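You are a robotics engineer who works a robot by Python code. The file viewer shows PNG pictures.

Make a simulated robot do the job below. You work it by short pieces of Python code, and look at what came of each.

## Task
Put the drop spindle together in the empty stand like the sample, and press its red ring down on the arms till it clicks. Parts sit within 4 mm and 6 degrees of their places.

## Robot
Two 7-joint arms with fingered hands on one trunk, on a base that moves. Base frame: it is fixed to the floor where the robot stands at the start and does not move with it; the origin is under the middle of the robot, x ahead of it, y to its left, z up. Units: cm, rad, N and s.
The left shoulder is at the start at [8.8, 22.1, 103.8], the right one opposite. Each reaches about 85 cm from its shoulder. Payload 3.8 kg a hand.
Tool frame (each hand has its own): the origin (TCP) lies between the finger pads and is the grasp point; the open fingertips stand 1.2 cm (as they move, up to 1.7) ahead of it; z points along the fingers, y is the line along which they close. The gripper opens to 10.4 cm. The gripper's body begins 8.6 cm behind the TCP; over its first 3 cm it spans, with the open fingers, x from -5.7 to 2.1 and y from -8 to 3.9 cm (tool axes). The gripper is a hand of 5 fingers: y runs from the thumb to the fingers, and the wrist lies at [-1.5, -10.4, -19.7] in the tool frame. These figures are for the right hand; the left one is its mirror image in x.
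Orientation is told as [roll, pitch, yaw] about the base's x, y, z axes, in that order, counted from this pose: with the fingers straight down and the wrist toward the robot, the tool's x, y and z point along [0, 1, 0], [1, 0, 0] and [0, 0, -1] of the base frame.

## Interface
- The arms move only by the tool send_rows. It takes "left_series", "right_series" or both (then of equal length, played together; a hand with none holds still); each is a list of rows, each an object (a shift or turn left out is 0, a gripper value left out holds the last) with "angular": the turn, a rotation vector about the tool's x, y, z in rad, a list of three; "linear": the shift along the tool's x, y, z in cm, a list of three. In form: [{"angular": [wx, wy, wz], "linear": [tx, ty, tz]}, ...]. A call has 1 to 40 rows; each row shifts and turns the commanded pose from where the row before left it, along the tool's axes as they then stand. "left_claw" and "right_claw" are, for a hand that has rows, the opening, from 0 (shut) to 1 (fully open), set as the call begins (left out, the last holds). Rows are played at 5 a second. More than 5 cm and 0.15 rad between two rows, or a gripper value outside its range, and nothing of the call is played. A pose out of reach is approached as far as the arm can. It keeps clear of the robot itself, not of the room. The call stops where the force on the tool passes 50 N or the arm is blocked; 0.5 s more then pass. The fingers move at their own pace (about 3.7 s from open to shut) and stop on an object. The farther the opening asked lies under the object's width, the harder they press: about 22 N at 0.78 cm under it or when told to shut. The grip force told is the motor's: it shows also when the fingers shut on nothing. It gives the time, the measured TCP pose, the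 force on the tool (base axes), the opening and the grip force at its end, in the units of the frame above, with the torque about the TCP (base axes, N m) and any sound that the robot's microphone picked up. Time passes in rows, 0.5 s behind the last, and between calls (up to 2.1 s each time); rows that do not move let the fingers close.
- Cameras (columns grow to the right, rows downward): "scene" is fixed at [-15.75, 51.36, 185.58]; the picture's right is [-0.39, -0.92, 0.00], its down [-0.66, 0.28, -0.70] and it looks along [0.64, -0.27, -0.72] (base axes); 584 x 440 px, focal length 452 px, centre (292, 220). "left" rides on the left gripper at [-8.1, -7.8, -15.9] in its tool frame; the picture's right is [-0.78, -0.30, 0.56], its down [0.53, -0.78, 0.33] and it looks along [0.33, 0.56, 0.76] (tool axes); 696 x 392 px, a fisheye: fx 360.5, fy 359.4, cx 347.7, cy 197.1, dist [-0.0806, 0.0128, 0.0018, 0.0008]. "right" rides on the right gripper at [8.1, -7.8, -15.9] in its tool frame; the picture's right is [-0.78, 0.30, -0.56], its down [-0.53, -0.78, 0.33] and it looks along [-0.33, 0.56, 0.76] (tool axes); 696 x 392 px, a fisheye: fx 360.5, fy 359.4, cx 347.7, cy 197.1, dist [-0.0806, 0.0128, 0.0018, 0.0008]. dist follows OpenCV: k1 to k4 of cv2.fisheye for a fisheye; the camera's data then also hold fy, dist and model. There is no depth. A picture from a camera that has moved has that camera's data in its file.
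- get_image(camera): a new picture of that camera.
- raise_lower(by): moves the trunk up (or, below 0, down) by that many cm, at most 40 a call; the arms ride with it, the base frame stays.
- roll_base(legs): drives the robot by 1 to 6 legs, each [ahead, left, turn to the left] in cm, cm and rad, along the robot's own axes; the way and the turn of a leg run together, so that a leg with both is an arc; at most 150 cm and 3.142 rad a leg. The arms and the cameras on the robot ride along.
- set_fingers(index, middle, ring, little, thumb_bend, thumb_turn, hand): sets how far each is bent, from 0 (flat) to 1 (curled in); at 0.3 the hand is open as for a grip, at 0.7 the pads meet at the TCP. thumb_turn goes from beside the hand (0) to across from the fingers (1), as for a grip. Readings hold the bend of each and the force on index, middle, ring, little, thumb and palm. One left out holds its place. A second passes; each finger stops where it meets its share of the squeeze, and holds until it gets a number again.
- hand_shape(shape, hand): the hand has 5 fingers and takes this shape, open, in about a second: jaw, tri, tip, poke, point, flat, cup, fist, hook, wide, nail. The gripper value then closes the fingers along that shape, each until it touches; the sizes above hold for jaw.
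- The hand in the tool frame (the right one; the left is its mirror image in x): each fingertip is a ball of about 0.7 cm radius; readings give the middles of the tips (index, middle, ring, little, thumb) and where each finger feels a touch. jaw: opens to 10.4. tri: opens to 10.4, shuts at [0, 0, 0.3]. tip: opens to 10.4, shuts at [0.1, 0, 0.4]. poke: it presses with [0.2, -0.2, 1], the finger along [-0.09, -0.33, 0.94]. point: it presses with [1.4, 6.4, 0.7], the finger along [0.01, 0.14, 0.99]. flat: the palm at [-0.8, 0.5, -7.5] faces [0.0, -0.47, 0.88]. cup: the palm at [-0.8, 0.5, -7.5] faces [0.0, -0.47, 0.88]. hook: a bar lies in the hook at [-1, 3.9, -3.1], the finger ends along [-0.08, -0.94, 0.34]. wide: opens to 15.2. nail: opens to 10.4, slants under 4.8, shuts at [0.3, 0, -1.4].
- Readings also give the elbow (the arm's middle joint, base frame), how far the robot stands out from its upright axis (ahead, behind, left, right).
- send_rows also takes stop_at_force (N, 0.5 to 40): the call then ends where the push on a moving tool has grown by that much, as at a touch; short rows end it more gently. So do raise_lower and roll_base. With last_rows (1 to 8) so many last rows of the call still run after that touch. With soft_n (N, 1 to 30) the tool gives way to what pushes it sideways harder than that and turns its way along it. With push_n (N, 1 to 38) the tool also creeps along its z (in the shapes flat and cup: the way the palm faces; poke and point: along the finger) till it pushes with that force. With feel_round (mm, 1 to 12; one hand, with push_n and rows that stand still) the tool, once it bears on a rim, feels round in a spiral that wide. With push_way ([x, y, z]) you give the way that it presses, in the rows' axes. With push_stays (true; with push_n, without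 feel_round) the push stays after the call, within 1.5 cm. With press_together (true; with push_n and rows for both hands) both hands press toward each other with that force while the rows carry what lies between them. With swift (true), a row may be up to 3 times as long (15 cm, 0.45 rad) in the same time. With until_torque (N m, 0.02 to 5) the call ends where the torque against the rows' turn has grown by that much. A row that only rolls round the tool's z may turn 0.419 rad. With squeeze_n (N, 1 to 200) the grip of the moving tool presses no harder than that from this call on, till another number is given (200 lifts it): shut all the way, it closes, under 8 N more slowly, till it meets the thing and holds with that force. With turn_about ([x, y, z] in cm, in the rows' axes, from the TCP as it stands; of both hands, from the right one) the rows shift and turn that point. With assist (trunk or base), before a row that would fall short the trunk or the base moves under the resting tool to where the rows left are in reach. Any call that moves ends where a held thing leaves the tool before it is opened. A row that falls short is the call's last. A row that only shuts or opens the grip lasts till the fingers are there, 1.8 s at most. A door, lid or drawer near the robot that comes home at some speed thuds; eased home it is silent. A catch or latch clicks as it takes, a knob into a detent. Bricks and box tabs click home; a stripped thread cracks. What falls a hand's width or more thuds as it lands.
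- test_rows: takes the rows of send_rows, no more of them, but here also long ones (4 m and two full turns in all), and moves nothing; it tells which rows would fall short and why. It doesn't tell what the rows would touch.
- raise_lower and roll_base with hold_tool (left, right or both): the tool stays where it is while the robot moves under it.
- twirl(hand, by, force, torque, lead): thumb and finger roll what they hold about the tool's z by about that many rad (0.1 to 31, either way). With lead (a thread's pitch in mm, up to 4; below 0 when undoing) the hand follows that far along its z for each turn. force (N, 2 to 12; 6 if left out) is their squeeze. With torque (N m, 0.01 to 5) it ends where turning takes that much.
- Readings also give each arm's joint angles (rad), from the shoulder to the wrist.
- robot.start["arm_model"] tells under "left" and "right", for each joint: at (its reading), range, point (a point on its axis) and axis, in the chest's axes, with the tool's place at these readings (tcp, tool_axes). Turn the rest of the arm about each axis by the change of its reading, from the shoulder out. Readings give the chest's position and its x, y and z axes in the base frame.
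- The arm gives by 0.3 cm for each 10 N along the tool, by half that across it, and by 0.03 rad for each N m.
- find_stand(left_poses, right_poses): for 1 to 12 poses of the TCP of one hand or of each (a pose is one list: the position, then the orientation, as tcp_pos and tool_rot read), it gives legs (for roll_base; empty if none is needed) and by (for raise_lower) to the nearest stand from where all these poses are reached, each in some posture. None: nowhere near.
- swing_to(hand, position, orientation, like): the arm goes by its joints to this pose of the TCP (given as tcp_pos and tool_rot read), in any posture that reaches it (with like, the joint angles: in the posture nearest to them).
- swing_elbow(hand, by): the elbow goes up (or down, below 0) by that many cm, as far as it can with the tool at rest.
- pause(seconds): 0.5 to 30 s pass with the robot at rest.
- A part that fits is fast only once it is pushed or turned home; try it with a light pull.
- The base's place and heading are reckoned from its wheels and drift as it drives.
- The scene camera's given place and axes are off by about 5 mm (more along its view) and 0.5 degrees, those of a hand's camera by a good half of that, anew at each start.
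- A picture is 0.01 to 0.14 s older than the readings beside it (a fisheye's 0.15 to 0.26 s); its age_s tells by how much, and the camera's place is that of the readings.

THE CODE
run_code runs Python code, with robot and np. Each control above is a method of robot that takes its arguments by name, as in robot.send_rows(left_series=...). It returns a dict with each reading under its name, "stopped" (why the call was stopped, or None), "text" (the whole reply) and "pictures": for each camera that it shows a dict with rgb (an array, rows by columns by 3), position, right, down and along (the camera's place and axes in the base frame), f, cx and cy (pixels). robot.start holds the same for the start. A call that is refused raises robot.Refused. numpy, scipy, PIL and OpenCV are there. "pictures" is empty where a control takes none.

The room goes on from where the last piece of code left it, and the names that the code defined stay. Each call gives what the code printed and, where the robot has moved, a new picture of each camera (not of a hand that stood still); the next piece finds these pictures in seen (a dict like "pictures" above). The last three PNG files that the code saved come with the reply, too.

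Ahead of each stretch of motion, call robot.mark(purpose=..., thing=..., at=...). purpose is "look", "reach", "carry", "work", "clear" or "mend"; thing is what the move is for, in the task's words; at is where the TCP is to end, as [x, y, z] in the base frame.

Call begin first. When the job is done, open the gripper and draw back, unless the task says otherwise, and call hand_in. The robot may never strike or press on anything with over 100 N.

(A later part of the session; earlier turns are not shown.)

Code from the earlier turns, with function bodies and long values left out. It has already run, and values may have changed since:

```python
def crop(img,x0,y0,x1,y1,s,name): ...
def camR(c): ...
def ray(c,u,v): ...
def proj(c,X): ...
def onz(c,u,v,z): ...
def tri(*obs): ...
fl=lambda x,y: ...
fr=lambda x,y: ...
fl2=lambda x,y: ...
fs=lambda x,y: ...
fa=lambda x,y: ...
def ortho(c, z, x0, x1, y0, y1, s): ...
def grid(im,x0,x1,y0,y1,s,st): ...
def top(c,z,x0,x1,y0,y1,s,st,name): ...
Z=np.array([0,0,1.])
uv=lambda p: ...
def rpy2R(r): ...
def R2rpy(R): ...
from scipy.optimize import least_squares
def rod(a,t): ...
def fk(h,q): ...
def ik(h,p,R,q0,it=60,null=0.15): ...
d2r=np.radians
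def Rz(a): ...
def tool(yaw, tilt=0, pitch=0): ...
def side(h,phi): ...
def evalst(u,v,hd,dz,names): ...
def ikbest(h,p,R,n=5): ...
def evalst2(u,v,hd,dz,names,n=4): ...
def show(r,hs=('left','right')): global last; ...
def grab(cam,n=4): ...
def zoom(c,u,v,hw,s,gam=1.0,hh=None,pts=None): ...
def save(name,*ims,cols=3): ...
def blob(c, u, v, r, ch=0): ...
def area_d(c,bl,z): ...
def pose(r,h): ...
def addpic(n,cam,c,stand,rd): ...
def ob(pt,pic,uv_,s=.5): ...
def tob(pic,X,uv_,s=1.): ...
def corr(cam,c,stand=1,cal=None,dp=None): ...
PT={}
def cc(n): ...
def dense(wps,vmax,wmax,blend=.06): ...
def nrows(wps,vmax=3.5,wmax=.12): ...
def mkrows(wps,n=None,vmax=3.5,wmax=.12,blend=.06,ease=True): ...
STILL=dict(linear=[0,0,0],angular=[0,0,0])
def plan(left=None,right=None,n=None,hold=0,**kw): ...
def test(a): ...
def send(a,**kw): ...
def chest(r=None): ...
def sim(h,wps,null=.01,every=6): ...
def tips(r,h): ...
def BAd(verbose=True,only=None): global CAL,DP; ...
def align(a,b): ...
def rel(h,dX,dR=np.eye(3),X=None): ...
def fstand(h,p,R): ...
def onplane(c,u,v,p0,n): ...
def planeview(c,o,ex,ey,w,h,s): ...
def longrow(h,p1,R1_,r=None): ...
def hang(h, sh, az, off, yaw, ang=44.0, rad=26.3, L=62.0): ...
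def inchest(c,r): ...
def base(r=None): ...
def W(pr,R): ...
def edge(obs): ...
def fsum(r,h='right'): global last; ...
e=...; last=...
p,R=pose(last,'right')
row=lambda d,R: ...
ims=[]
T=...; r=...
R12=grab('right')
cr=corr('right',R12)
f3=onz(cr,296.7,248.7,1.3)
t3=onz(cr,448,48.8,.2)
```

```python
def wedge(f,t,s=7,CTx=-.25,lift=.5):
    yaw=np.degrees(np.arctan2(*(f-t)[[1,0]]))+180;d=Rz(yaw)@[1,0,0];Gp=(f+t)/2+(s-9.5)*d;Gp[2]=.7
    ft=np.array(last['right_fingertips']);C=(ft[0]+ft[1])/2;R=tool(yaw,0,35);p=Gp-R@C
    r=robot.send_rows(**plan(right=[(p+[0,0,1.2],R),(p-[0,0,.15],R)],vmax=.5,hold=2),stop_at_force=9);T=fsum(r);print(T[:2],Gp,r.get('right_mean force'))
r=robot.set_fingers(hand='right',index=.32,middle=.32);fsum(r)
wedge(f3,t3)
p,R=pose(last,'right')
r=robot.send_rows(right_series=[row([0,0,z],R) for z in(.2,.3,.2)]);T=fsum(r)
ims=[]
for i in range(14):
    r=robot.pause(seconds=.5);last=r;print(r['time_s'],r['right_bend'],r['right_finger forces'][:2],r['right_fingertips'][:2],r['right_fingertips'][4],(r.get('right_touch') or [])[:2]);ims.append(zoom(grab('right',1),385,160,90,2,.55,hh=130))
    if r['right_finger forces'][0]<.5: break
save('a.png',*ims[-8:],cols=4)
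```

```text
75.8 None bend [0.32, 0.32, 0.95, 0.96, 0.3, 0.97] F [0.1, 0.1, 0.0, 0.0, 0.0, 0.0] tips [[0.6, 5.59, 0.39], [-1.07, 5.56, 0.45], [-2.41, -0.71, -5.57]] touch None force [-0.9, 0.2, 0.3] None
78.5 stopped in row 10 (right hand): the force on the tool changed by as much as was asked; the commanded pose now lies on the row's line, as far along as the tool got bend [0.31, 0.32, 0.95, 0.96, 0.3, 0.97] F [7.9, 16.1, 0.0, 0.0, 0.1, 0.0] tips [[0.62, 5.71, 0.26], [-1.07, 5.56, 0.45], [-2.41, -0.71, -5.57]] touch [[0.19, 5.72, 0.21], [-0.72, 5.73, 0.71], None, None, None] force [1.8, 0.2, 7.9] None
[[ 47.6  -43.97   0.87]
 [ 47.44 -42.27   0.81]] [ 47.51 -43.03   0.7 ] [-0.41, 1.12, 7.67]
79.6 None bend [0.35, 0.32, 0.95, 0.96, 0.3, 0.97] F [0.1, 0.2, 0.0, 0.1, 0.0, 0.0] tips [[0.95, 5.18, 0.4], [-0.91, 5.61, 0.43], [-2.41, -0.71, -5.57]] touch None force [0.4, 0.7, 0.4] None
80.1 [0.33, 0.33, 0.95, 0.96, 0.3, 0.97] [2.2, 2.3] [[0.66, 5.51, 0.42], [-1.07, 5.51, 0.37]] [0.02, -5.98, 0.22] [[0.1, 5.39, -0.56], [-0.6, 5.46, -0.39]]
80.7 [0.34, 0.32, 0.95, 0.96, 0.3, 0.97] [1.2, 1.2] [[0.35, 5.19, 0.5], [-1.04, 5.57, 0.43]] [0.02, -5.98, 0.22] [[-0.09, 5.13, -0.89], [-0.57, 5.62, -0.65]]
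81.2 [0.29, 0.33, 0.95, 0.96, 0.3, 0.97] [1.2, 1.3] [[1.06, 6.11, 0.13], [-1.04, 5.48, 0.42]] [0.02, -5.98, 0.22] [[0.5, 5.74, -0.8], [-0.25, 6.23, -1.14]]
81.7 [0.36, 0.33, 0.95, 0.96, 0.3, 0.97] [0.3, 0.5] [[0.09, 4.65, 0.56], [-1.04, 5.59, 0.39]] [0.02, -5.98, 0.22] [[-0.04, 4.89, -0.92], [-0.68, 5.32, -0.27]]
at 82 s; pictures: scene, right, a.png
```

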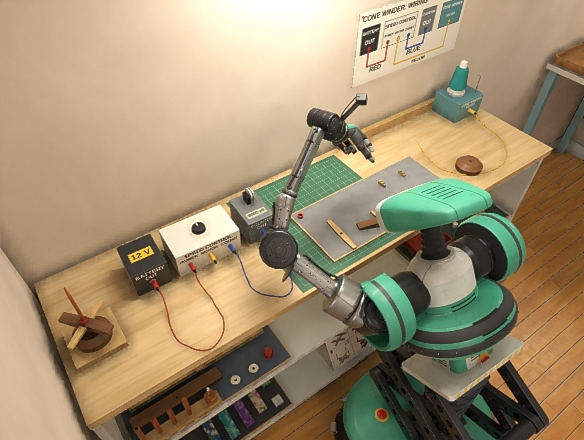

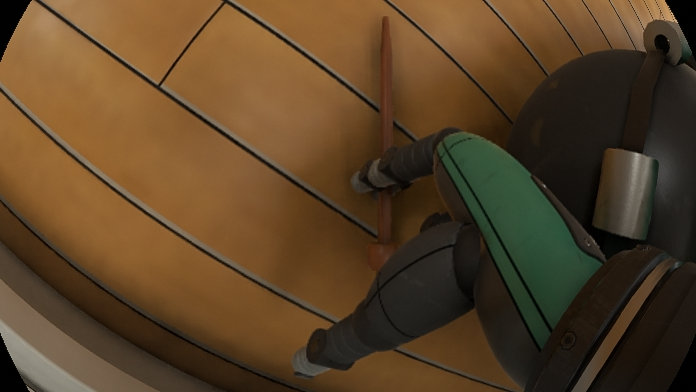

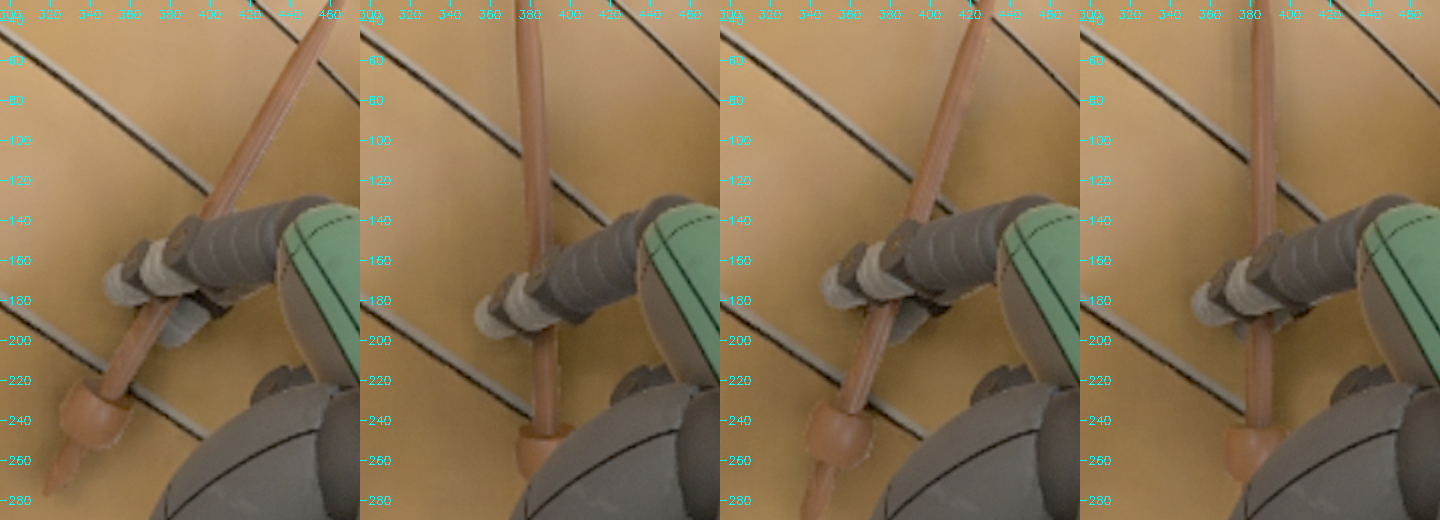

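```python
def watch(n,dt=.5,h='right',z=(385,160,90,2,.55,130)):
    global last;ims=[]
    for i in range(n):
        r=robot.pause(seconds=dt);last=r;print(r['time_s'],r[h+'_bend'][:2],r[h+'_finger forces'],r[h+'_fingertips'][:2],r[h+'_fingertips'][4],[x for x in (r.get(h+'_touch') or []) if x],r.get('heard') or '');ims.append(zoom(grab(h,1),*z))
    save('a.png',*ims[-8:],cols=4)
watch(6)
```

```text
83.5 [0.29, 0.32] [1.6, 1.7, 0.1, 0.0, 0.0, 0.1] [[0.9, 6.01, 0.2], [-1.04, 5.59, 0.39]] [0.02, -5.98, 0.22] [[0.26, 5.73, -1.4], [-0.42, 6.09, -1.58]] 
84.1 [0.38, 0.32] [1.3, 1.3, 0.0, 0.1, 0.0, 0.1] [[0.24, 4.82, 0.55], [-1.04, 5.59, 0.39]] [0.02, -5.98, 0.22] [[-0.1, 5.26, -1.44], [-0.54, 5.7, -1.38]] 
84.6 [0.36, 0.33] [0.4, 0.4, 0.0, 0.0, 0.0, 0.1] [[0.68, 4.94, 0.55], [-0.88, 5.51, 0.34]] [0.02, -5.98, 0.22] [] 
85.1 [0.3, 0.32] [3.4, 3.2, 0.0, 0.0, 0.0, 0.0] [[0.6, 5.83, 0.4], [-1.16, 5.76, 0.39]] [0.02, -5.98, 0.22] [[0.11, 5.53, -1.67], [-0.45, 6.03, -1.8]] 
85.7 [0.34, 0.33] [0.0, 0.1, 0.0, 0.0, 0.1, 0.0] [[0.54, 5.15, 0.58], [-0.88, 5.5, 0.4]] [0.02, -5.98, 0.22] [] 
86.2 [0.33, 0.32] [2.6, 2.6, 0.1, 0.1, 0.1, 0.1] [[0.67, 5.7, 0.4], [-1.0, 5.56, 0.38]] [0.02, -5.98, 0.22] [[0.11, 5.56, -1.58], [-0.56, 6.04, -1.81]]
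at 86 s; pictures: scene, right, a.png
```

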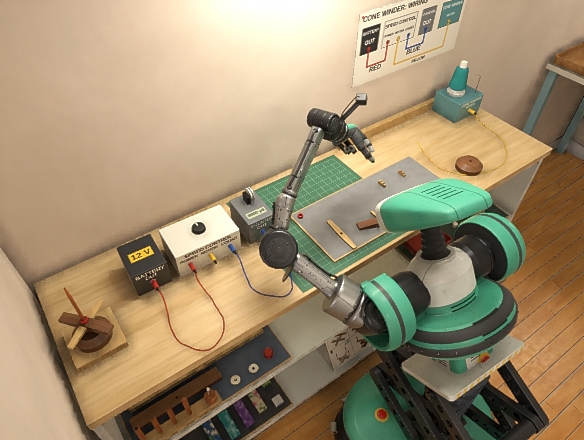

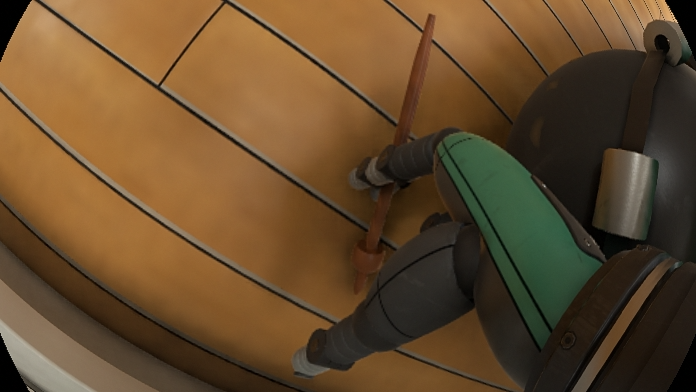

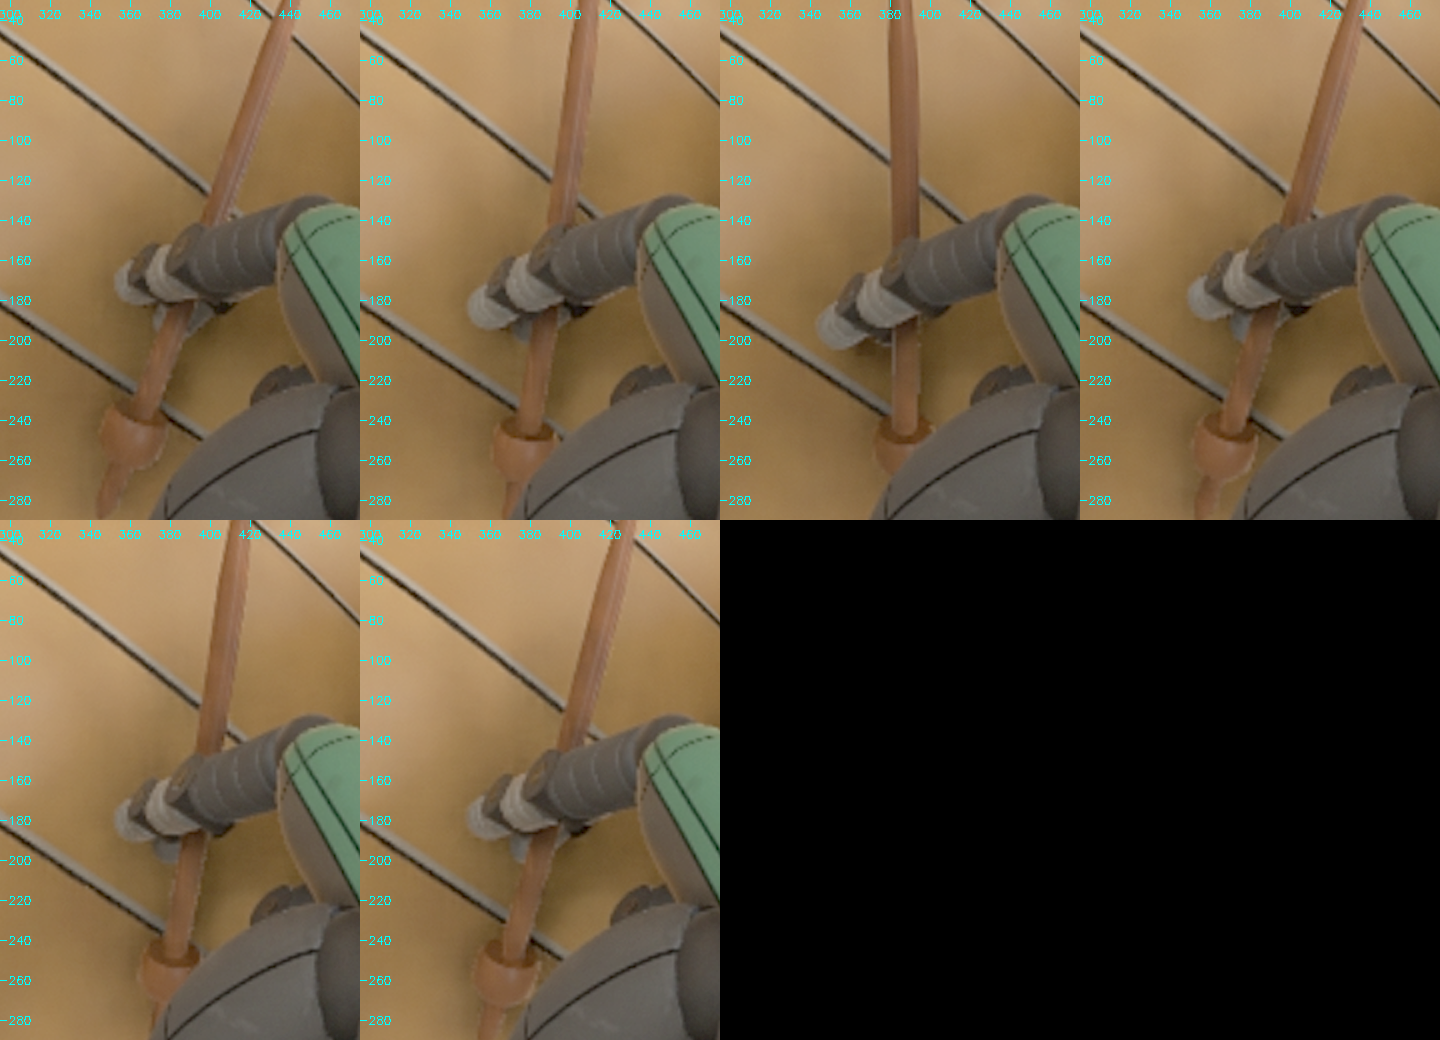

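```python
r=robot.set_fingers(hand='right',index=.30,middle=.30);fsum(r)
watch(5,z=(385,160,90,2,.55,155))
```

```text
89.0 None bend [0.31, 0.3, 0.95, 0.96, 0.3, 0.97] F [0.1, 0.0, 0.0, 0.0, 0.1, 0.1] tips [[0.76, 5.66, 0.25], [-1.09, 5.91, 0.37], [-2.41, -0.71, -5.57]] touch None force [-0.8, -0.3, 0.9] None
89.5 [0.32, 0.3] [0.1, 0.1, 0.0, 0.0, 0.0, 0.0] [[0.72, 5.49, 0.4], [-1.09, 5.91, 0.37]] [0.02, -5.98, 0.22] [] 
90.1 [0.32, 0.3] [0.0, 0.1, 0.0, 0.0, 0.1, 0.0] [[0.72, 5.49, 0.4], [-1.09, 5.91, 0.37]] [0.02, -5.98, 0.22] [] 
90.6 [0.32, 0.3] [0.1, 0.1, 0.1, 0.0, 0.1, 0.0] [[0.72, 5.49, 0.4], [-1.09, 5.91, 0.37]] [0.02, -5.98, 0.22] [] 
91.1 [0.32, 0.3] [0.0, 0.1, 0.0, 0.0, 0.0, 0.0] [[0.72, 5.49, 0.4], [-1.09, 5.91, 0.37]] [0.02, -5.98, 0.22] [] 
91.6 [0.32, 0.3] [0.0, 0.1, 0.1, 0.0, 0.0, 0.0] [[0.72, 5.49, 0.4], [-1.09, 5.91, 0.37]] [0.02, -5.98, 0.22] []
at 92 s; pictures: scene, a.png
```

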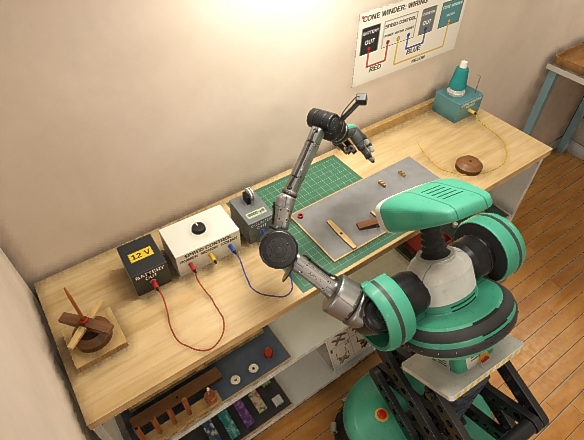

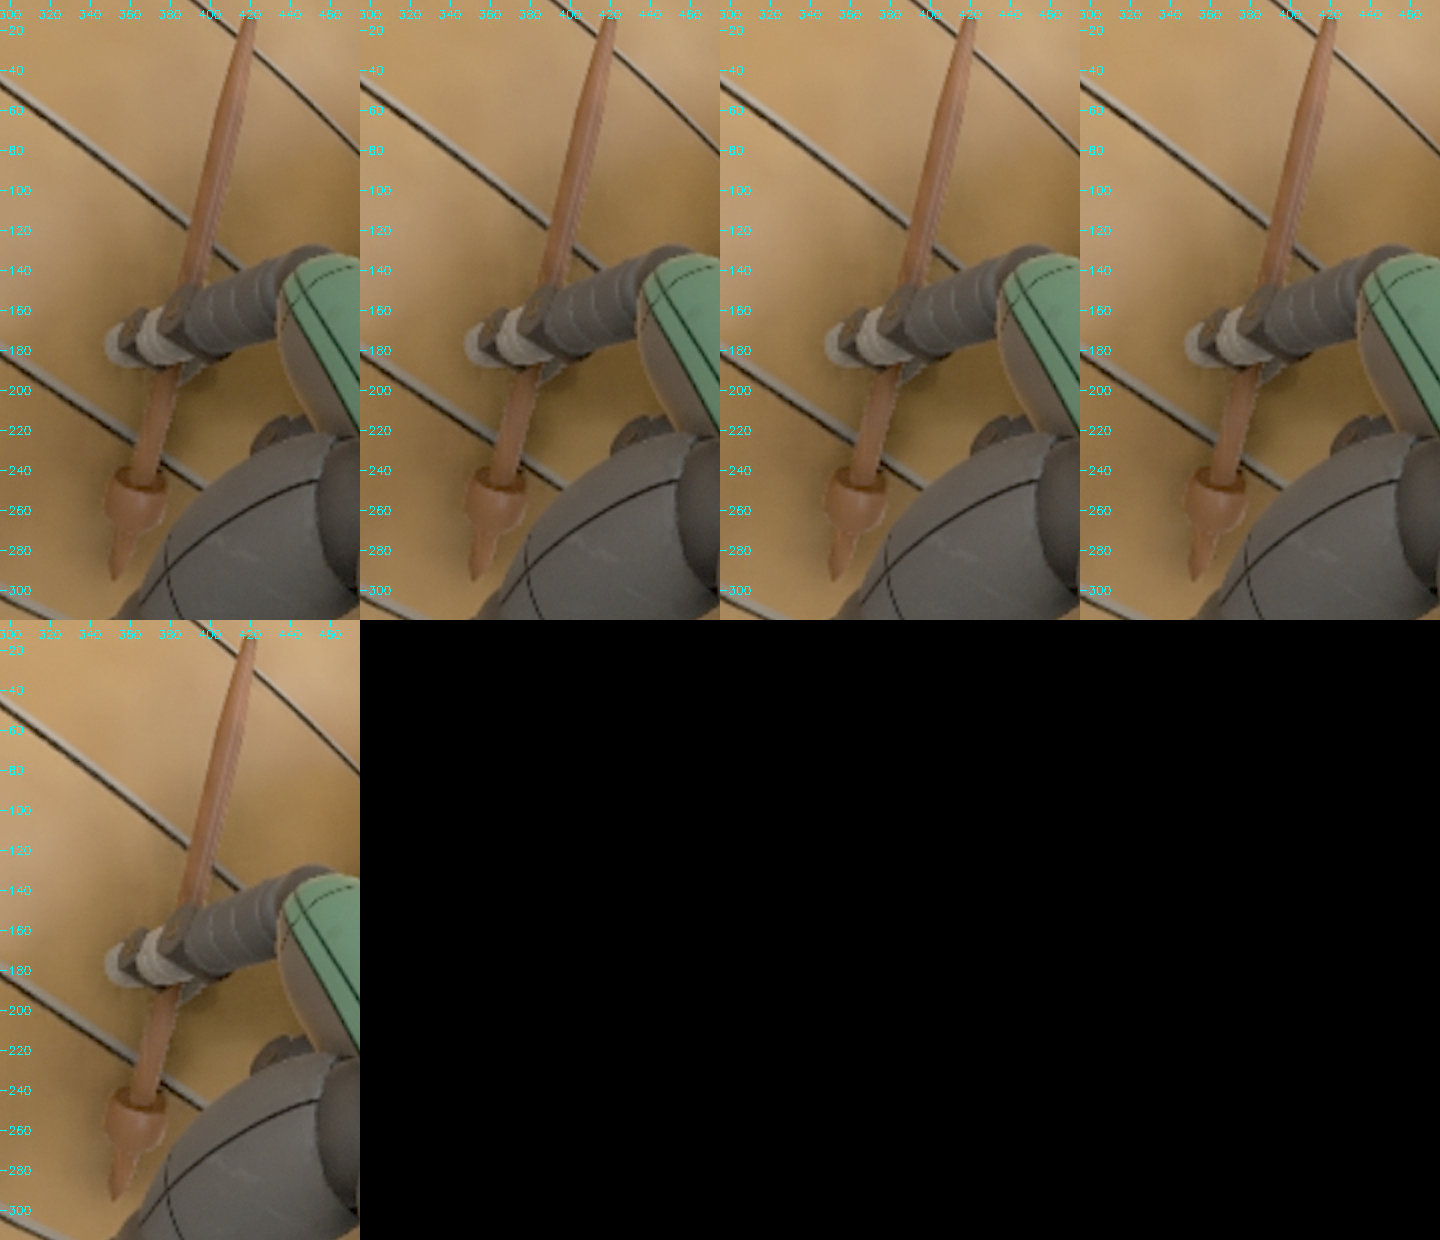

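```python
R13=grab('right');cr=corr('right',R13);p,R=pose(last,'right');print(p,tips(last,'right')[:2])
save('a.png',zoom(cr,362,262,40,8,.55),zoom(cr,418,30,30,8,.55,hh=40),zoom(cr,385,175,40,8,.5))
def shaftfit(c,uf,ut,zs):
    out=[]
    for z in zs:
        f=onz(c,*uf,z);o,d=ray(c,*ut);b_=d@(f-o);disc=b_**2-((f-o)@(f-o)-361)
        for sg in (1,-1):
            if disc<0: continue
            t=o+d*(b_+sg*np.sqrt(disc));out.append((f,t))
    return out
for f,t in shaftfit(cr,(353.5,295.5),(421,10),(.15,.5,1.)):
    ft_,tt=R.T@(f-p),R.T@(t-p);s=(5.6-ft_[1])/(tt[1]-ft_[1]);print(f,t,'tool',ft_,tt,'cross',s*19,ft_+s*(tt-ft_),'bead px',proj(cr,[f+(t-f)*k/19 for k in(2.4,4.3)]).ravel())
```

```text
[ 51.84 -42.24   4.93] [[ 47.84 -43.89   1.45]
 [ 47.08 -42.21   1.25]]
[ 53.35 -37.63   1.  ] [ 39.54 -49.87   5.54] tool [-4.13  0.2   4.68] [ 4.64 10.87 -8.37] cross 9.609601167122669 [ 0.31  5.6  -1.92] bead px [360.83 267.75 367.13 243.4 ]
[ 53.35 -37.63   1.  ] [ 43.69 -50.18  11.5 ] tool [-4.13  0.2   4.68] [  5.86   4.19 -10.99] cross 25.68998653729187 [  9.37   5.6  -16.5 ] bead px [358.39 277.05 362.86 259.95]
at 92 s; pictures: a.png
```

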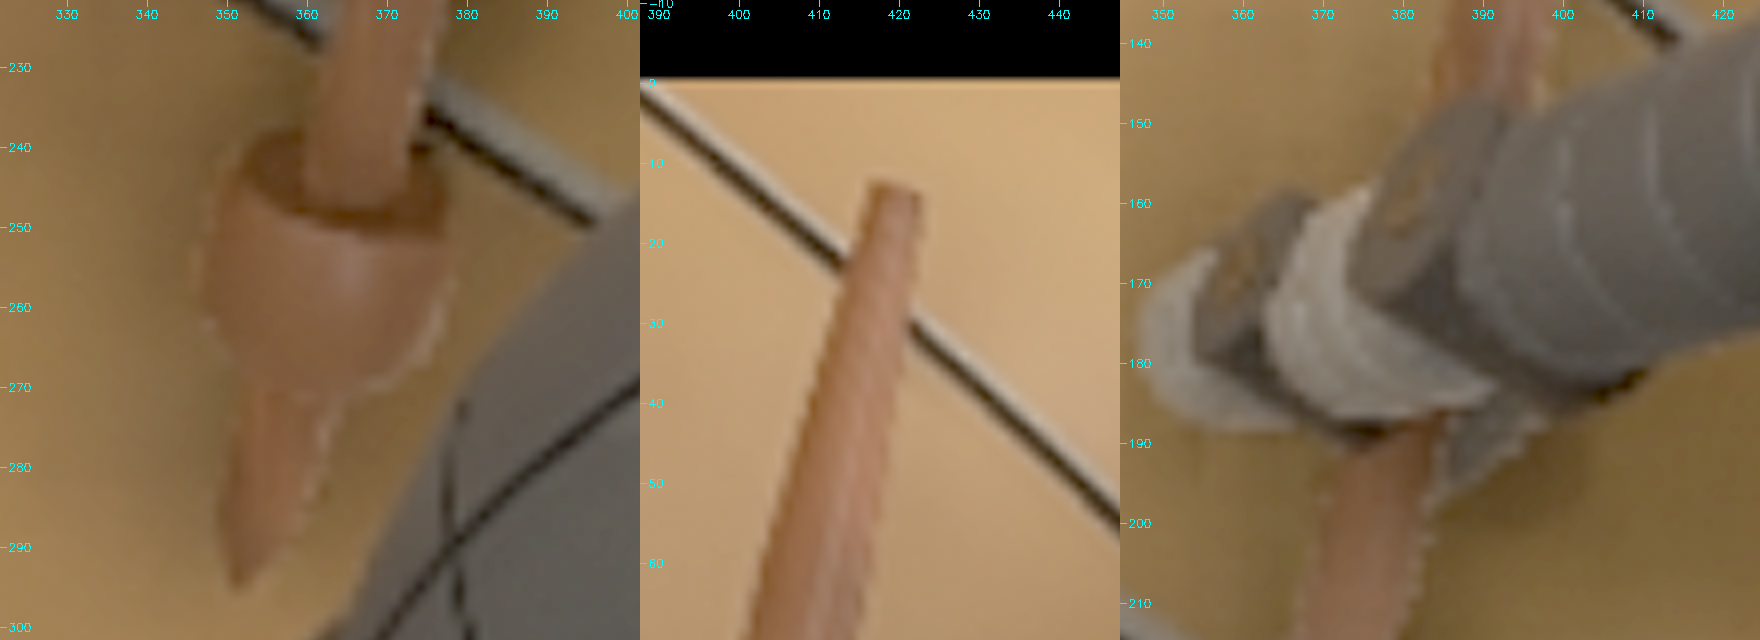

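```python
for f,t in shaftfit(cr,(351.5,294.5),(419.6,12.6),(.15,.3,.45,.6,.8,1.)):
    ft_,tt=R.T@(f-p),R.T@(t-p);s=(5.6-ft_[1])/(tt[1]-ft_[1]);print(f,t,'cross',round(s*19,1),ft_+s*(tt-ft_),'bead top px',proj(cr,[f+(t-f)*k/19 for k in(4.3,)]).ravel(),'bead z',(f+(t-f)*3.3/19)[2])
```

```text
[ 53.45 -37.48   0.45] [ 40.25 -49.83   6.29] cross 10.4 [ 0.69  5.6  -2.36] bead top px [364.34 246.08] bead z 1.4635438858284668
[ 53.45 -37.48   0.45] [ 42.57 -50.03   9.68] cross 17.3 [ 4.6   5.6  -8.73] bead top px [361.99 255.1 ] bead z 2.052866729960919
[ 53.43 -37.57   0.6 ] [ 39.78 -49.79   5.6 ] cross 9.7 [ 0.32  5.6  -1.74] bead top px [364.88 244.02] bead z 1.4679236130987336
[ 53.43 -37.57   0.6 ] [ 43.18 -50.08  10.56] cross 20.9 [  6.62   5.6  -12.04] bead top px [361.4  257.32] bead z 2.3306695750432054
[ 53.41 -37.69   0.8 ] [ 39.35 -49.76   4.97] cross 9.1 [ 0.06  5.6  -1.32] bead top px [365.4  242.01] bead z 1.5240616987930826
[ 53.41 -37.69   0.8 ] [ 43.79 -50.13  11.46] cross 26.2 [  9.58   5.6  -16.86] bead top px [360.82 259.55] bead z 2.650774919152253
[ 53.4  -37.81   1.  ] [ 39.02 -49.73   4.49] cross 8.8 [-0.08  5.6  -1.09] bead top px [365.82 240.38] bead z 1.6066207960142695
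[ 53.4  -37.81   1.  ] [ 44.29 -50.17  12.2 ] cross 32.9 [ 13.26   5.6  -22.87] bead top px [360.33 261.41] bead z 2.9444592517344645
at 92 s; pictures: none, as the robot has not moved
```

```python
r=robot.send_rows(**plan(right=[rel('right',[0,-1,5.5])],vmax=.6,hold=2));T=fsum(r);print(T[:2])
R14=grab('right');cr=corr('right',R14);save('a.png',zoom(cr,385,165,110,3,.55,hh=165))
```

```text
94.2 None bend [0.32, 0.3, 0.95, 0.96, 0.3, 0.97] F [0.1, 0.2, 0.0, 0.1, 0.0, 0.1] tips [[0.72, 5.49, 0.4], [-1.09, 5.91, 0.37], [-2.41, -0.71, -5.57]] touch None force [0.7, 0.6, 0.5] None
[[ 47.74 -44.94   6.96]
 [ 46.98 -43.25   6.76]]
at 94 s; pictures: scene, right, a.png
```

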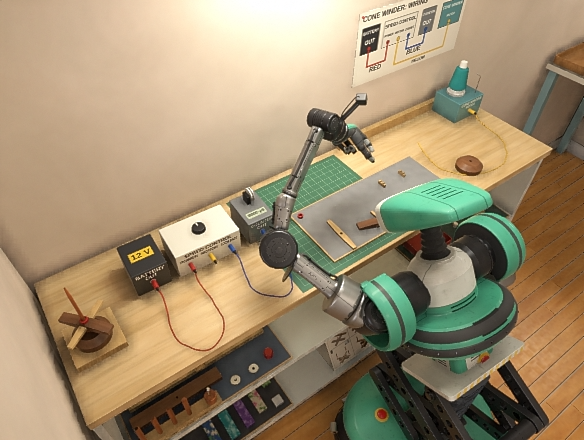

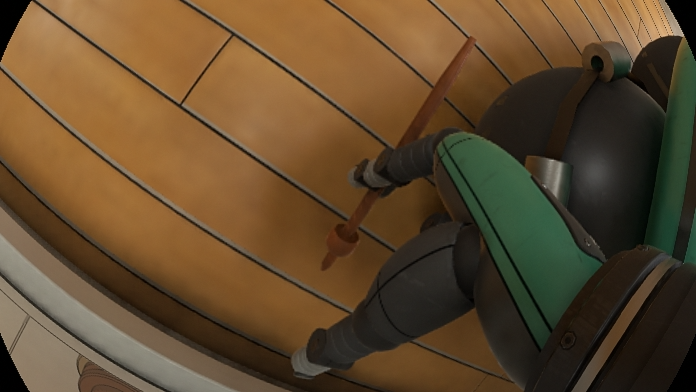

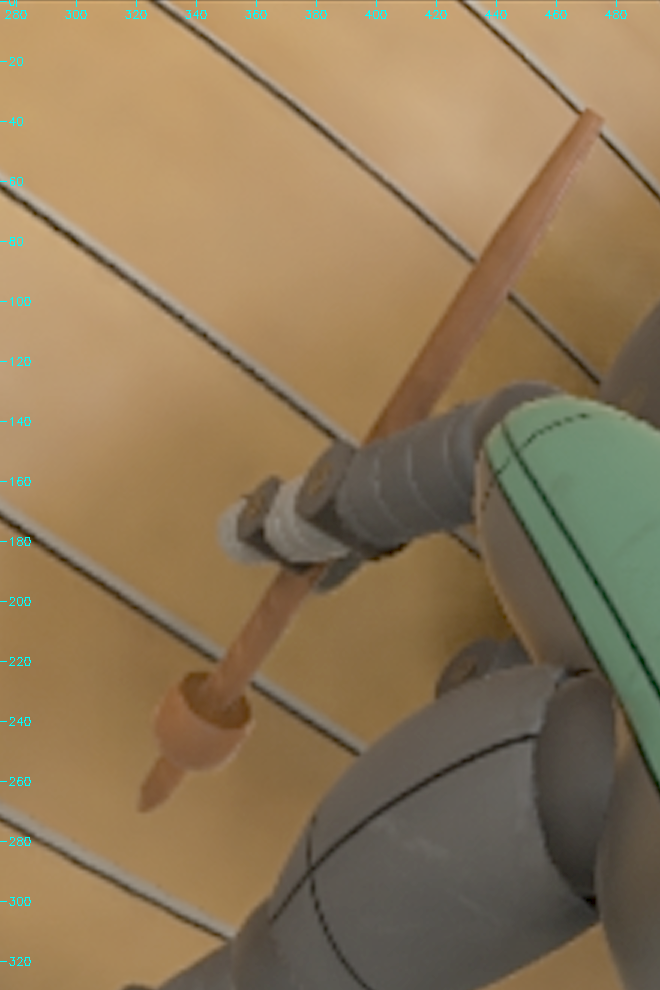

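```python
def fit3(c,uf,ub,ut,h='right'):
    p,R=pose(last,h)
    def f(x):
        d=x[3:]/np.linalg.norm(x[3:]);return np.r_[(proj(c,[x[:3],x[:3]+4.3*d,x[:3]+19.1*d])-np.array([uf,ub,ut])).ravel(),np.linalg.norm(x[3:])-1]
    o,d=ray(c,*uf);o2,d2_=ray(c,*ut);a=o+d*26;b_=o2+d2_*22
    s=least_squares(f,np.r_[a,(b_-a)/np.linalg.norm(b_-a)]);F=s.x[:3];Tt=F+19.1*s.x[3:];print('foot',F,'tip',Tt,'tool',R.T@(F-p),R.T@(Tt-p),'res',s.fun);return F,Tt
F,Tt=fit3(cr,(322,269.5),(345,232),(472.5,37));b,hd=base();print('tip rel',Rz(-hd)@(Tt-b))
watch(2,dt=.7,z=(385,160,100,3,.55,140))
```

```text
foot [ 53.71 -40.46   3.63] tip [ 39.69 -48.36  13.92] tool [-2.26  1.8   7.05] [  2.19   8.58 -10.24] res [-0.69 -0.46  0.79  0.53 -0.14 -0.09 -0.  ]
tip rel [ 12.19 -35.52  13.92]
94.9 [0.32, 0.3] [0.0, 0.2, 0.0, 0.0, 0.0, 0.0] [[0.72, 5.49, 0.4], [-1.09, 5.91, 0.37]] [0.02, -5.98, 0.22] [] 
95.6 [0.32, 0.3] [0.2, 0.3, 0.0, 0.0, 0.0, 0.1] [[0.72, 5.49, 0.4], [-1.09, 5.91, 0.37]] [0.02, -5.98, 0.22] []
at 96 s; pictures: scene, a.png
```

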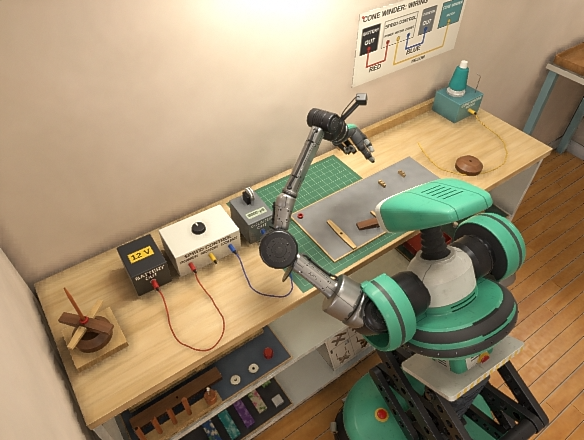

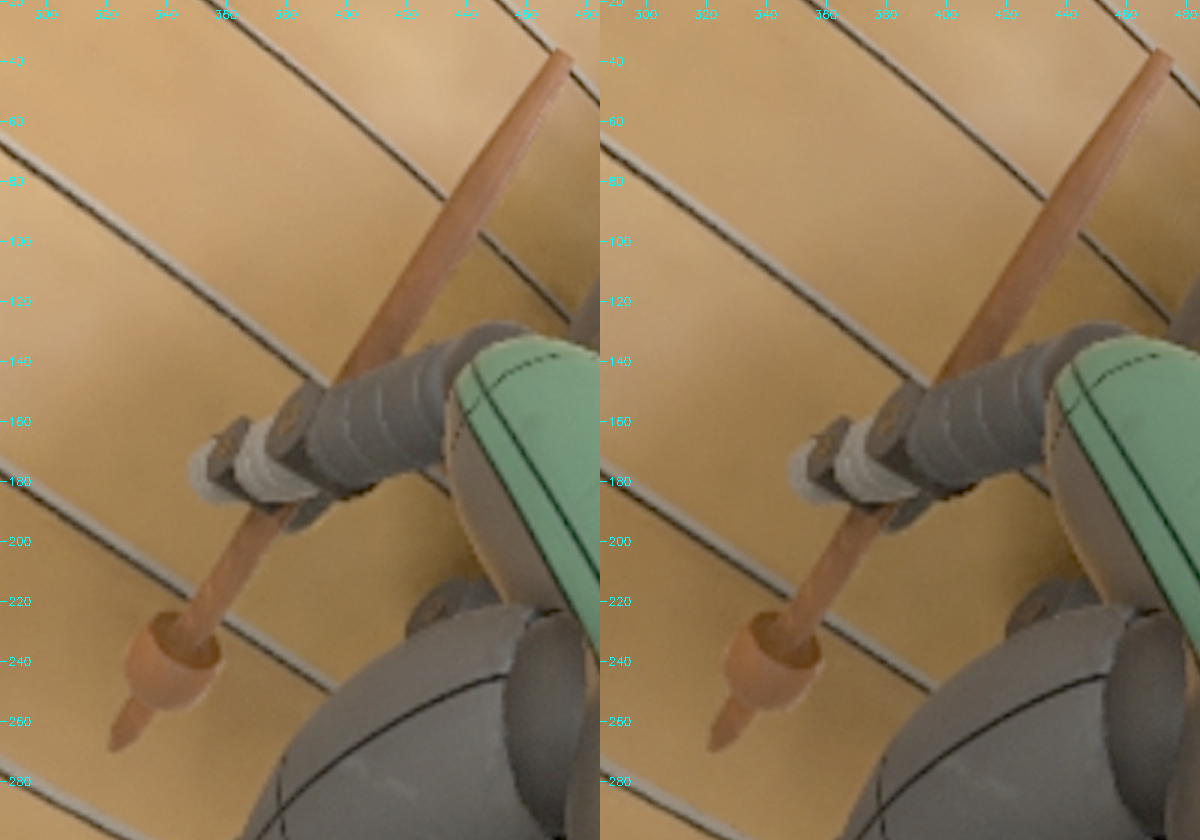

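```python
p,R=pose(last,'right');FTl,TTl=R.T@(F-p),R.T@(Tt-p);ax=(FTl-TTl)/np.linalg.norm(FTl-TTl);SLOT=np.array([0,5.6,-1.]);print(ax)
def at(h_rel,R,C): w=W(h_rel,R);return w[0]-w[1]@C,w[1]
w=[at([20,-40,22],tool(-165,0,42),SLOT),at([20,-46,45],tool(-120,0,45),SLOT)]
sim('right',w,every=10);a=plan(right=w,vmax=2.2,wmax=.06);print(len(a['right_series']));t_=robot.test_rows(**a);print(t_['text'])
for q in w: print('foot',uv(q[0]+q[1]@FTl),'cam',uv(q[0]+q[1]@[8.1,-7.8,-15.9]),'tip rel',Rz(-hd)@(q[0]+q[1]@TTl-b))
```

```text
[-0.23 -0.35  0.91]
   10 [-0.17  0.01  0.37  1.58  0.34 -0.9   2.47] e0.000 m0.41 elbow [ 15.31 -43.53  63.17] wrist [ 36.35 -56.46  41.38]
   20 [-0.38  0.08  0.47  1.9   0.55 -1.05  2.24] e0.000 m0.48 elbow [ 10.63 -45.57  67.4 ] wrist [ 34.52 -60.6   50.42]
   30 [-0.59  0.19  0.63  2.16  0.8  -1.2   1.97] e0.000 m0.35 elbow [  7.28 -49.    72.8 ] wrist [ 33.62 -64.08  60.01]
   40 [-0.73  0.25  0.92  2.33  1.09 -1.37  1.66] e0.000 m0.19 elbow [  5.77 -51.21  77.26] wrist [ 33.42 -67.38  69.59]
22
every row is in reach
right fingertips at the last pose, as now bent (base frame): [[50.3, -56.6, 44.1], [48.5, -56.3, 43.8], [47.3, -55.3, 52.7], [46.2, -55.2, 53.2], [52.3, -48.9, 52.4]]
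foot [ 43.5  -56.65  18.57] cam [ 37.7  -68.51  42.04] tip rel [ 12.44 -44.31  26.89]
foot [ 38.32 -58.34  42.  ] cam [ 41.95 -71.85  65.01] tip rel [ 17.58 -54.6   49.44]
at 96 s; pictures: scene
```

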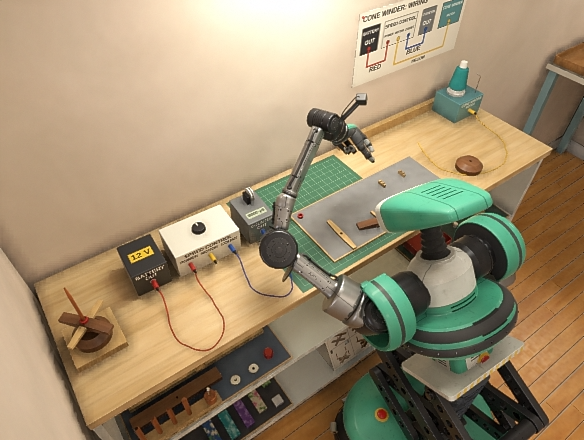

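```python
robot.mark(purpose='mend',thing='spindle shaft',at=[69,-55,97])
w=[at([20,-45,26],tool(-135,0,48),SLOT)]
r=robot.send_rows(**plan(right=w,vmax=2.,wmax=.06));fsum(r);i1=zoom(grab('right',1),385,160,100,3,.55,140)
if not r['stopped']:
    r=robot.raise_lower(by=23,hold_tool='left');show(r)
save('a.png',i1,zoom(grab('right',1),385,160,100,3,.55,140))
```

```text
99.1 None bend [0.32, 0.3, 0.95, 0.96, 0.3, 0.97] F [0.0, 0.2, 0.0, 0.0, 0.0, 0.0] tips [[0.72, 5.49, 0.4], [-1.09, 5.91, 0.37], [-2.41, -0.71, -5.57]] touch None force [0.1, -0.5, -0.7] None
t 103.2 stopped None
left tcp_pos=[68.84, -7.69, 106.75] tool_rot=[-0.727, 0.239, -0.388] contact_force=[0.4, -1.0, 0.4] ft_torque=[-0.02, 0.0, 0.01] grip_width=3.46 finger_force=0.0 shape=tri bend=[0.55, 0.56, 0.95, 0.96, 0.58, 1.0] finger forces=[0.0, 0.1, 0.0, 0.0, 0.1, 0.0] fingertips=[[-0.87, 2.62, 0.44], [0.87, 2.55, 0.39], [2.53, -0.7, -5.63], [3.62, -0.76, -6.23], [0.03, -2.6, 0.31]] joint angles=[1.836, 0.768, -1.527, 1.691, 2.079, -1.03, 0.613] elbow=[42.09, 28.36, 118.53]
right tcp_pos=[51.51, -52.78, 52.48] tool_rot=[-0.005, 0.832, -2.187] contact_force=[-0.6, -1.0, -0.2] ft_torque=[0.04, 0.0, 0.02] grip_width=9.99 finger_force=0.2 shape=fingers bend=[0.32, 0.3, 0.95, 0.96, 0.3, 0.97] finger forces=[0.2, 0.2, 0.0, 0.1, 0.0, 0.1] fingertips=[[0.72, 5.49, 0.4], [-1.09, 5.91, 0.37], [-2.41, -0.71, -5.57], [-3.56, -0.92, -6.07], [0.02, -5.98, 0.22]] joint angles=[-0.438, 0.309, 0.396, 1.499, 0.731, -1.045, 1.803] elbow=[19.62, -49.13, 90.76]
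trunk travel left (down, up)=[-23.1, 22.5] robot x, y, heading=[21.67, -15.41, 0.17] stands out=[56.2, 35.6, 47.0, 51.2] chest position=[22.83, -15.67, 115.82] chest axes=[[0.9766, 0.1677, -0.1345], [-0.1693, 0.9856, 0.0], [0.1326, 0.0227, 0.9909]]
at 103 s; pictures: scene, right, a.png
```

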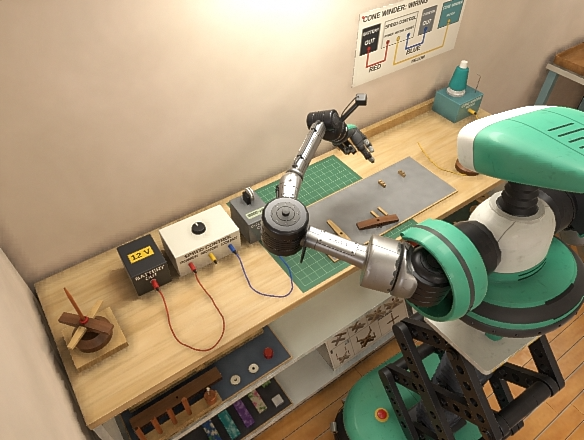

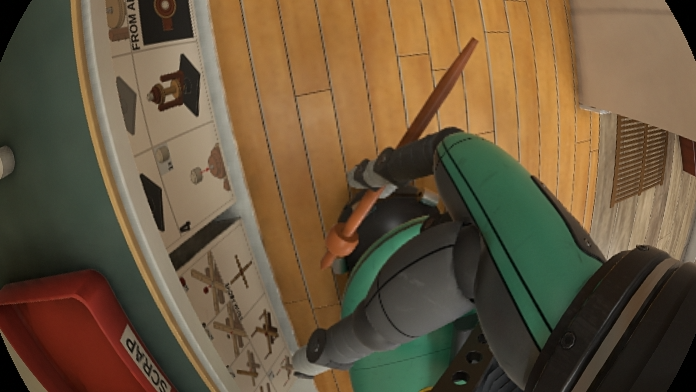

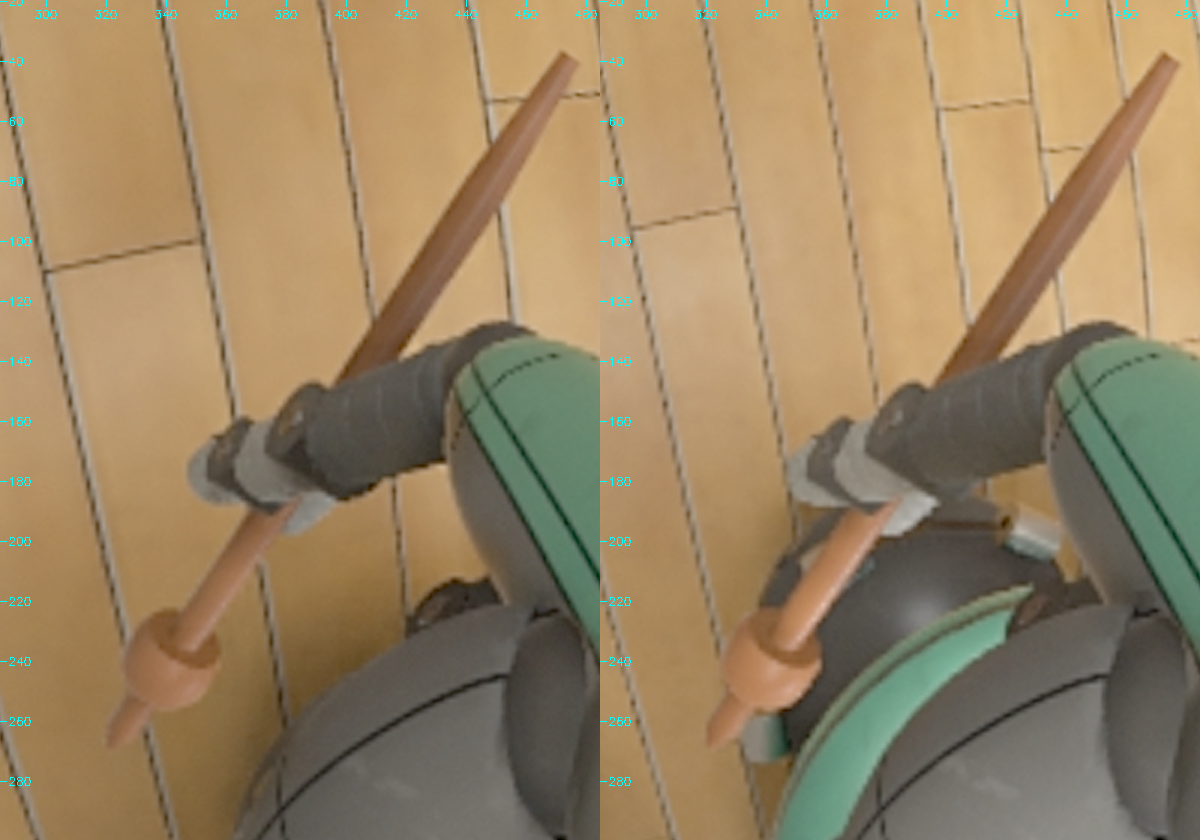

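```python
b,hd=base();leg=Rz(-hd/2)@(np.array([18.3,-29.7,0])-b);print(leg,hd)
r=robot.roll_base(legs=[[float(leg[0]),float(leg[1]),float(-d2r(hd))]]);show(r)
def gdir(th):
    g0=np.array([0,np.sin(d2r(35)),np.cos(d2r(35))]);n=np.cross(ax,g0);n/=np.linalg.norm(n);return rod(n,d2r(th))@ax
def Rlean(th,yaw): R0=tool(yaw,0,35);return align(R0@gdir(th),-Z)@R0
def footat(P_,th,yaw): R=Rlean(th,yaw);return P_-R@FTl,R
for yw in (10,35):
    w=[at([24,-56,74],tool(-85,0,42),SLOT),at([32,-54,102],tool(-30,0,32),SLOT),footat(PT['hole']+[0,0,5],45,yw)]
    print(yw);sim('right',w+[footat(PT['hole'],30,yw),footat(PT['hole']-[0,0,2.3],0,yw)],every=5);a=plan(right=w,vmax=2.8,wmax=.08);print(len(a['right_series']))
    try: test(a)
    except Exception as ex: print(ex)
save('a.png',zoom(grab('right',1),385,160,100,3,.55,140))
```

```text
[ -4.57 -13.95   0.  ] 9.746778359653641
t 109.1 stopped None
left tcp_pos=[66.09, -29.98, 106.93] tool_rot=[-0.728, 0.239, -0.557] contact_force=[-0.5, -0.1, -0.2] ft_torque=[-0.01, 0.01, 0.0] grip_width=3.46 finger_force=0.0 shape=tri bend=[0.55, 0.56, 0.95, 0.96, 0.58, 1.0] finger forces=[0.1, 0.0, 0.0, 0.0, 0.1, 0.0] fingertips=[[-0.87, 2.62, 0.44], [0.87, 2.55, 0.39], [2.53, -0.7, -5.63], [3.62, -0.76, -6.23], [0.03, -2.6, 0.31]] joint angles=[1.838, 0.77, -1.527, 1.693, 2.079, -1.031, 0.616] elbow=[45.97, 9.75, 118.27]
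right tcp_pos=[41.7, -71.64, 52.53] tool_rot=[-0.005, 0.834, -2.355] contact_force=[0.7, 0.0, 0.8] ft_torque=[-0.01, -0.01, -0.02] grip_width=9.99 finger_force=0.3 shape=fingers bend=[0.32, 0.3, 0.95, 0.96, 0.3, 0.97] finger forces=[0.1, 0.3, 0.1, 0.0, 0.0, 0.1] fingertips=[[0.72, 5.49, 0.4], [-1.09, 5.91, 0.37], [-2.41, -0.71, -5.57], [-3.56, -0.92, -6.07], [0.02, -5.98, 0.22]] joint angles=[-0.438, 0.311, 0.396, 1.499, 0.731, -1.045, 1.803] elbow=[10.8, -62.09, 90.45]
trunk travel left (down, up)=[-23.1, 22.6] robot x, y, heading=[18.55, -30.02, -0.003] stands out=[56.2, 34.2, 47.2, 51.1] chest position=[19.39, -30.23, 115.9] chest axes=[[0.9909, -0.0001, -0.1344], [0.0, 1.0, -0.0008], [0.1344, 0.0008, 0.9909]]
10
   5 [-0.61  0.6   0.58  1.78  0.96 -1.36  1.49] e0.000 m0.54 elbow [ -5.87 -70.44  96.61] wrist [ 19.88 -88.99  87.81]
   10 [-0.71  0.82  0.87  1.91  1.15 -1.64  1.12] e0.000 m0.36 elbow [ -5.42 -75.87 101.86] wrist [ 22.7  -93.   102.18]
   15 [-0.69  1.02  1.15  1.98  1.32 -1.89  0.76] e0.000 m0.12 elbow [ -2.6  -79.98 105.82] wrist [ 26.01 -92.33 116.46]
   20 [-0.63  1.3   1.18  1.98  1.49 -1.92  0.59] e0.000 m0.08 elbow [  2.58 -83.7  110.87] wrist [ 32.07 -87.99 124.9 ]
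   25 [-0.64  1.7   1.    1.93  1.67 -1.59  0.66] e0.000 m0.42 elbow [ 10.7  -85.27 118.68] wrist [ 42.65 -80.04 124.69]
   30 [-0.79  2.16  0.97  1.7   1.84 -1.27  0.56] e0.000 m0.36 elbow [ 21.92 -81.82 125.04] wrist [ 53.31 -72.07 123.05]
   35 [-0.84  2.12  0.9   1.86  1.64 -0.85  0.62] e0.000 m0.31 elbow [ 21.37 -82.54 123.57] wrist [ 51.13 -69.99 117.13]
   40 [-0.91  1.68  0.73  2.19  0.65 -0.35  1.16] e0.000 m0.24 elbow [ 10.69 -85.45 116.03] wrist [ 39.37 -72.66 106.1 ]
40
every row is in reach
right fingertips at the last pose, as now bent (base frame): [[78.3, -48.5, 98.1], [79.0, -50.2, 97.8], [75.7, -52.8, 105.8], [75.9, -53.9, 106.3], [68.2, -51.5, 102.7]]
35
   5 [-0.61  0.59  0.58  1.78  0.95 -1.36  1.49] e0.000 m0.54 elbow [ -5.87 -70.41  96.58] wrist [ 19.87 -88.97  87.75]
   10 [-0.71  0.82  0.87  1.91  1.15 -1.64  1.12] e0.000 m0.37 elbow [ -5.43 -75.84 101.83] wrist [ 22.68 -92.99 102.06]
   15 [-0.69  1.02  1.14  1.98  1.31 -1.89  0.76] e0.000 m0.12 elbow [ -2.66 -79.92 105.76] wrist [ 25.96 -92.36 116.3 ]
   20 [-0.63  1.29  1.19  1.98  1.5  -1.92  0.54] e0.000 m0.08 elbow [  2.51 -83.66 110.79] wrist [ 31.96 -88.11 124.85]
   25 [-0.64  1.7   0.99  1.92  1.71 -1.58  0.45] e0.000 m0.43 elbow [ 10.71 -85.27 118.69] wrist [ 42.71 -80.28 124.67]
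   30 [-0.81  2.17  0.98  1.68  1.93 -1.26  0.16] e0.000 m0.34 elbow [ 22.2  -81.76 124.89] wrist [ 53.72 -72.39 123.03]
   35 [-0.94  2.11  0.99  1.72  1.97 -0.89 -0.09] e0.000 m0.21 elbow [ 21.95 -82.71 122.16] wrist [ 53.12 -73.39 117.08]
   40 [-1.14  1.74  0.98  1.87  2.48 -0.45 -0.85] e0.000 m0.01 elbow [ 12.67 -85.44 115.95] wrist [ 43.77 -80.88 106.09]
40
every row is in reach
right fingertips at the last pose, as now bent (base frame): [[76.3, -46.7, 98.1], [77.6, -47.9, 97.9], [75.7, -51.7, 105.8], [76.3, -52.6, 106.4], [68.3, -53.6, 102.8]]
at 109 s; pictures: scene, right, left, a.png
```

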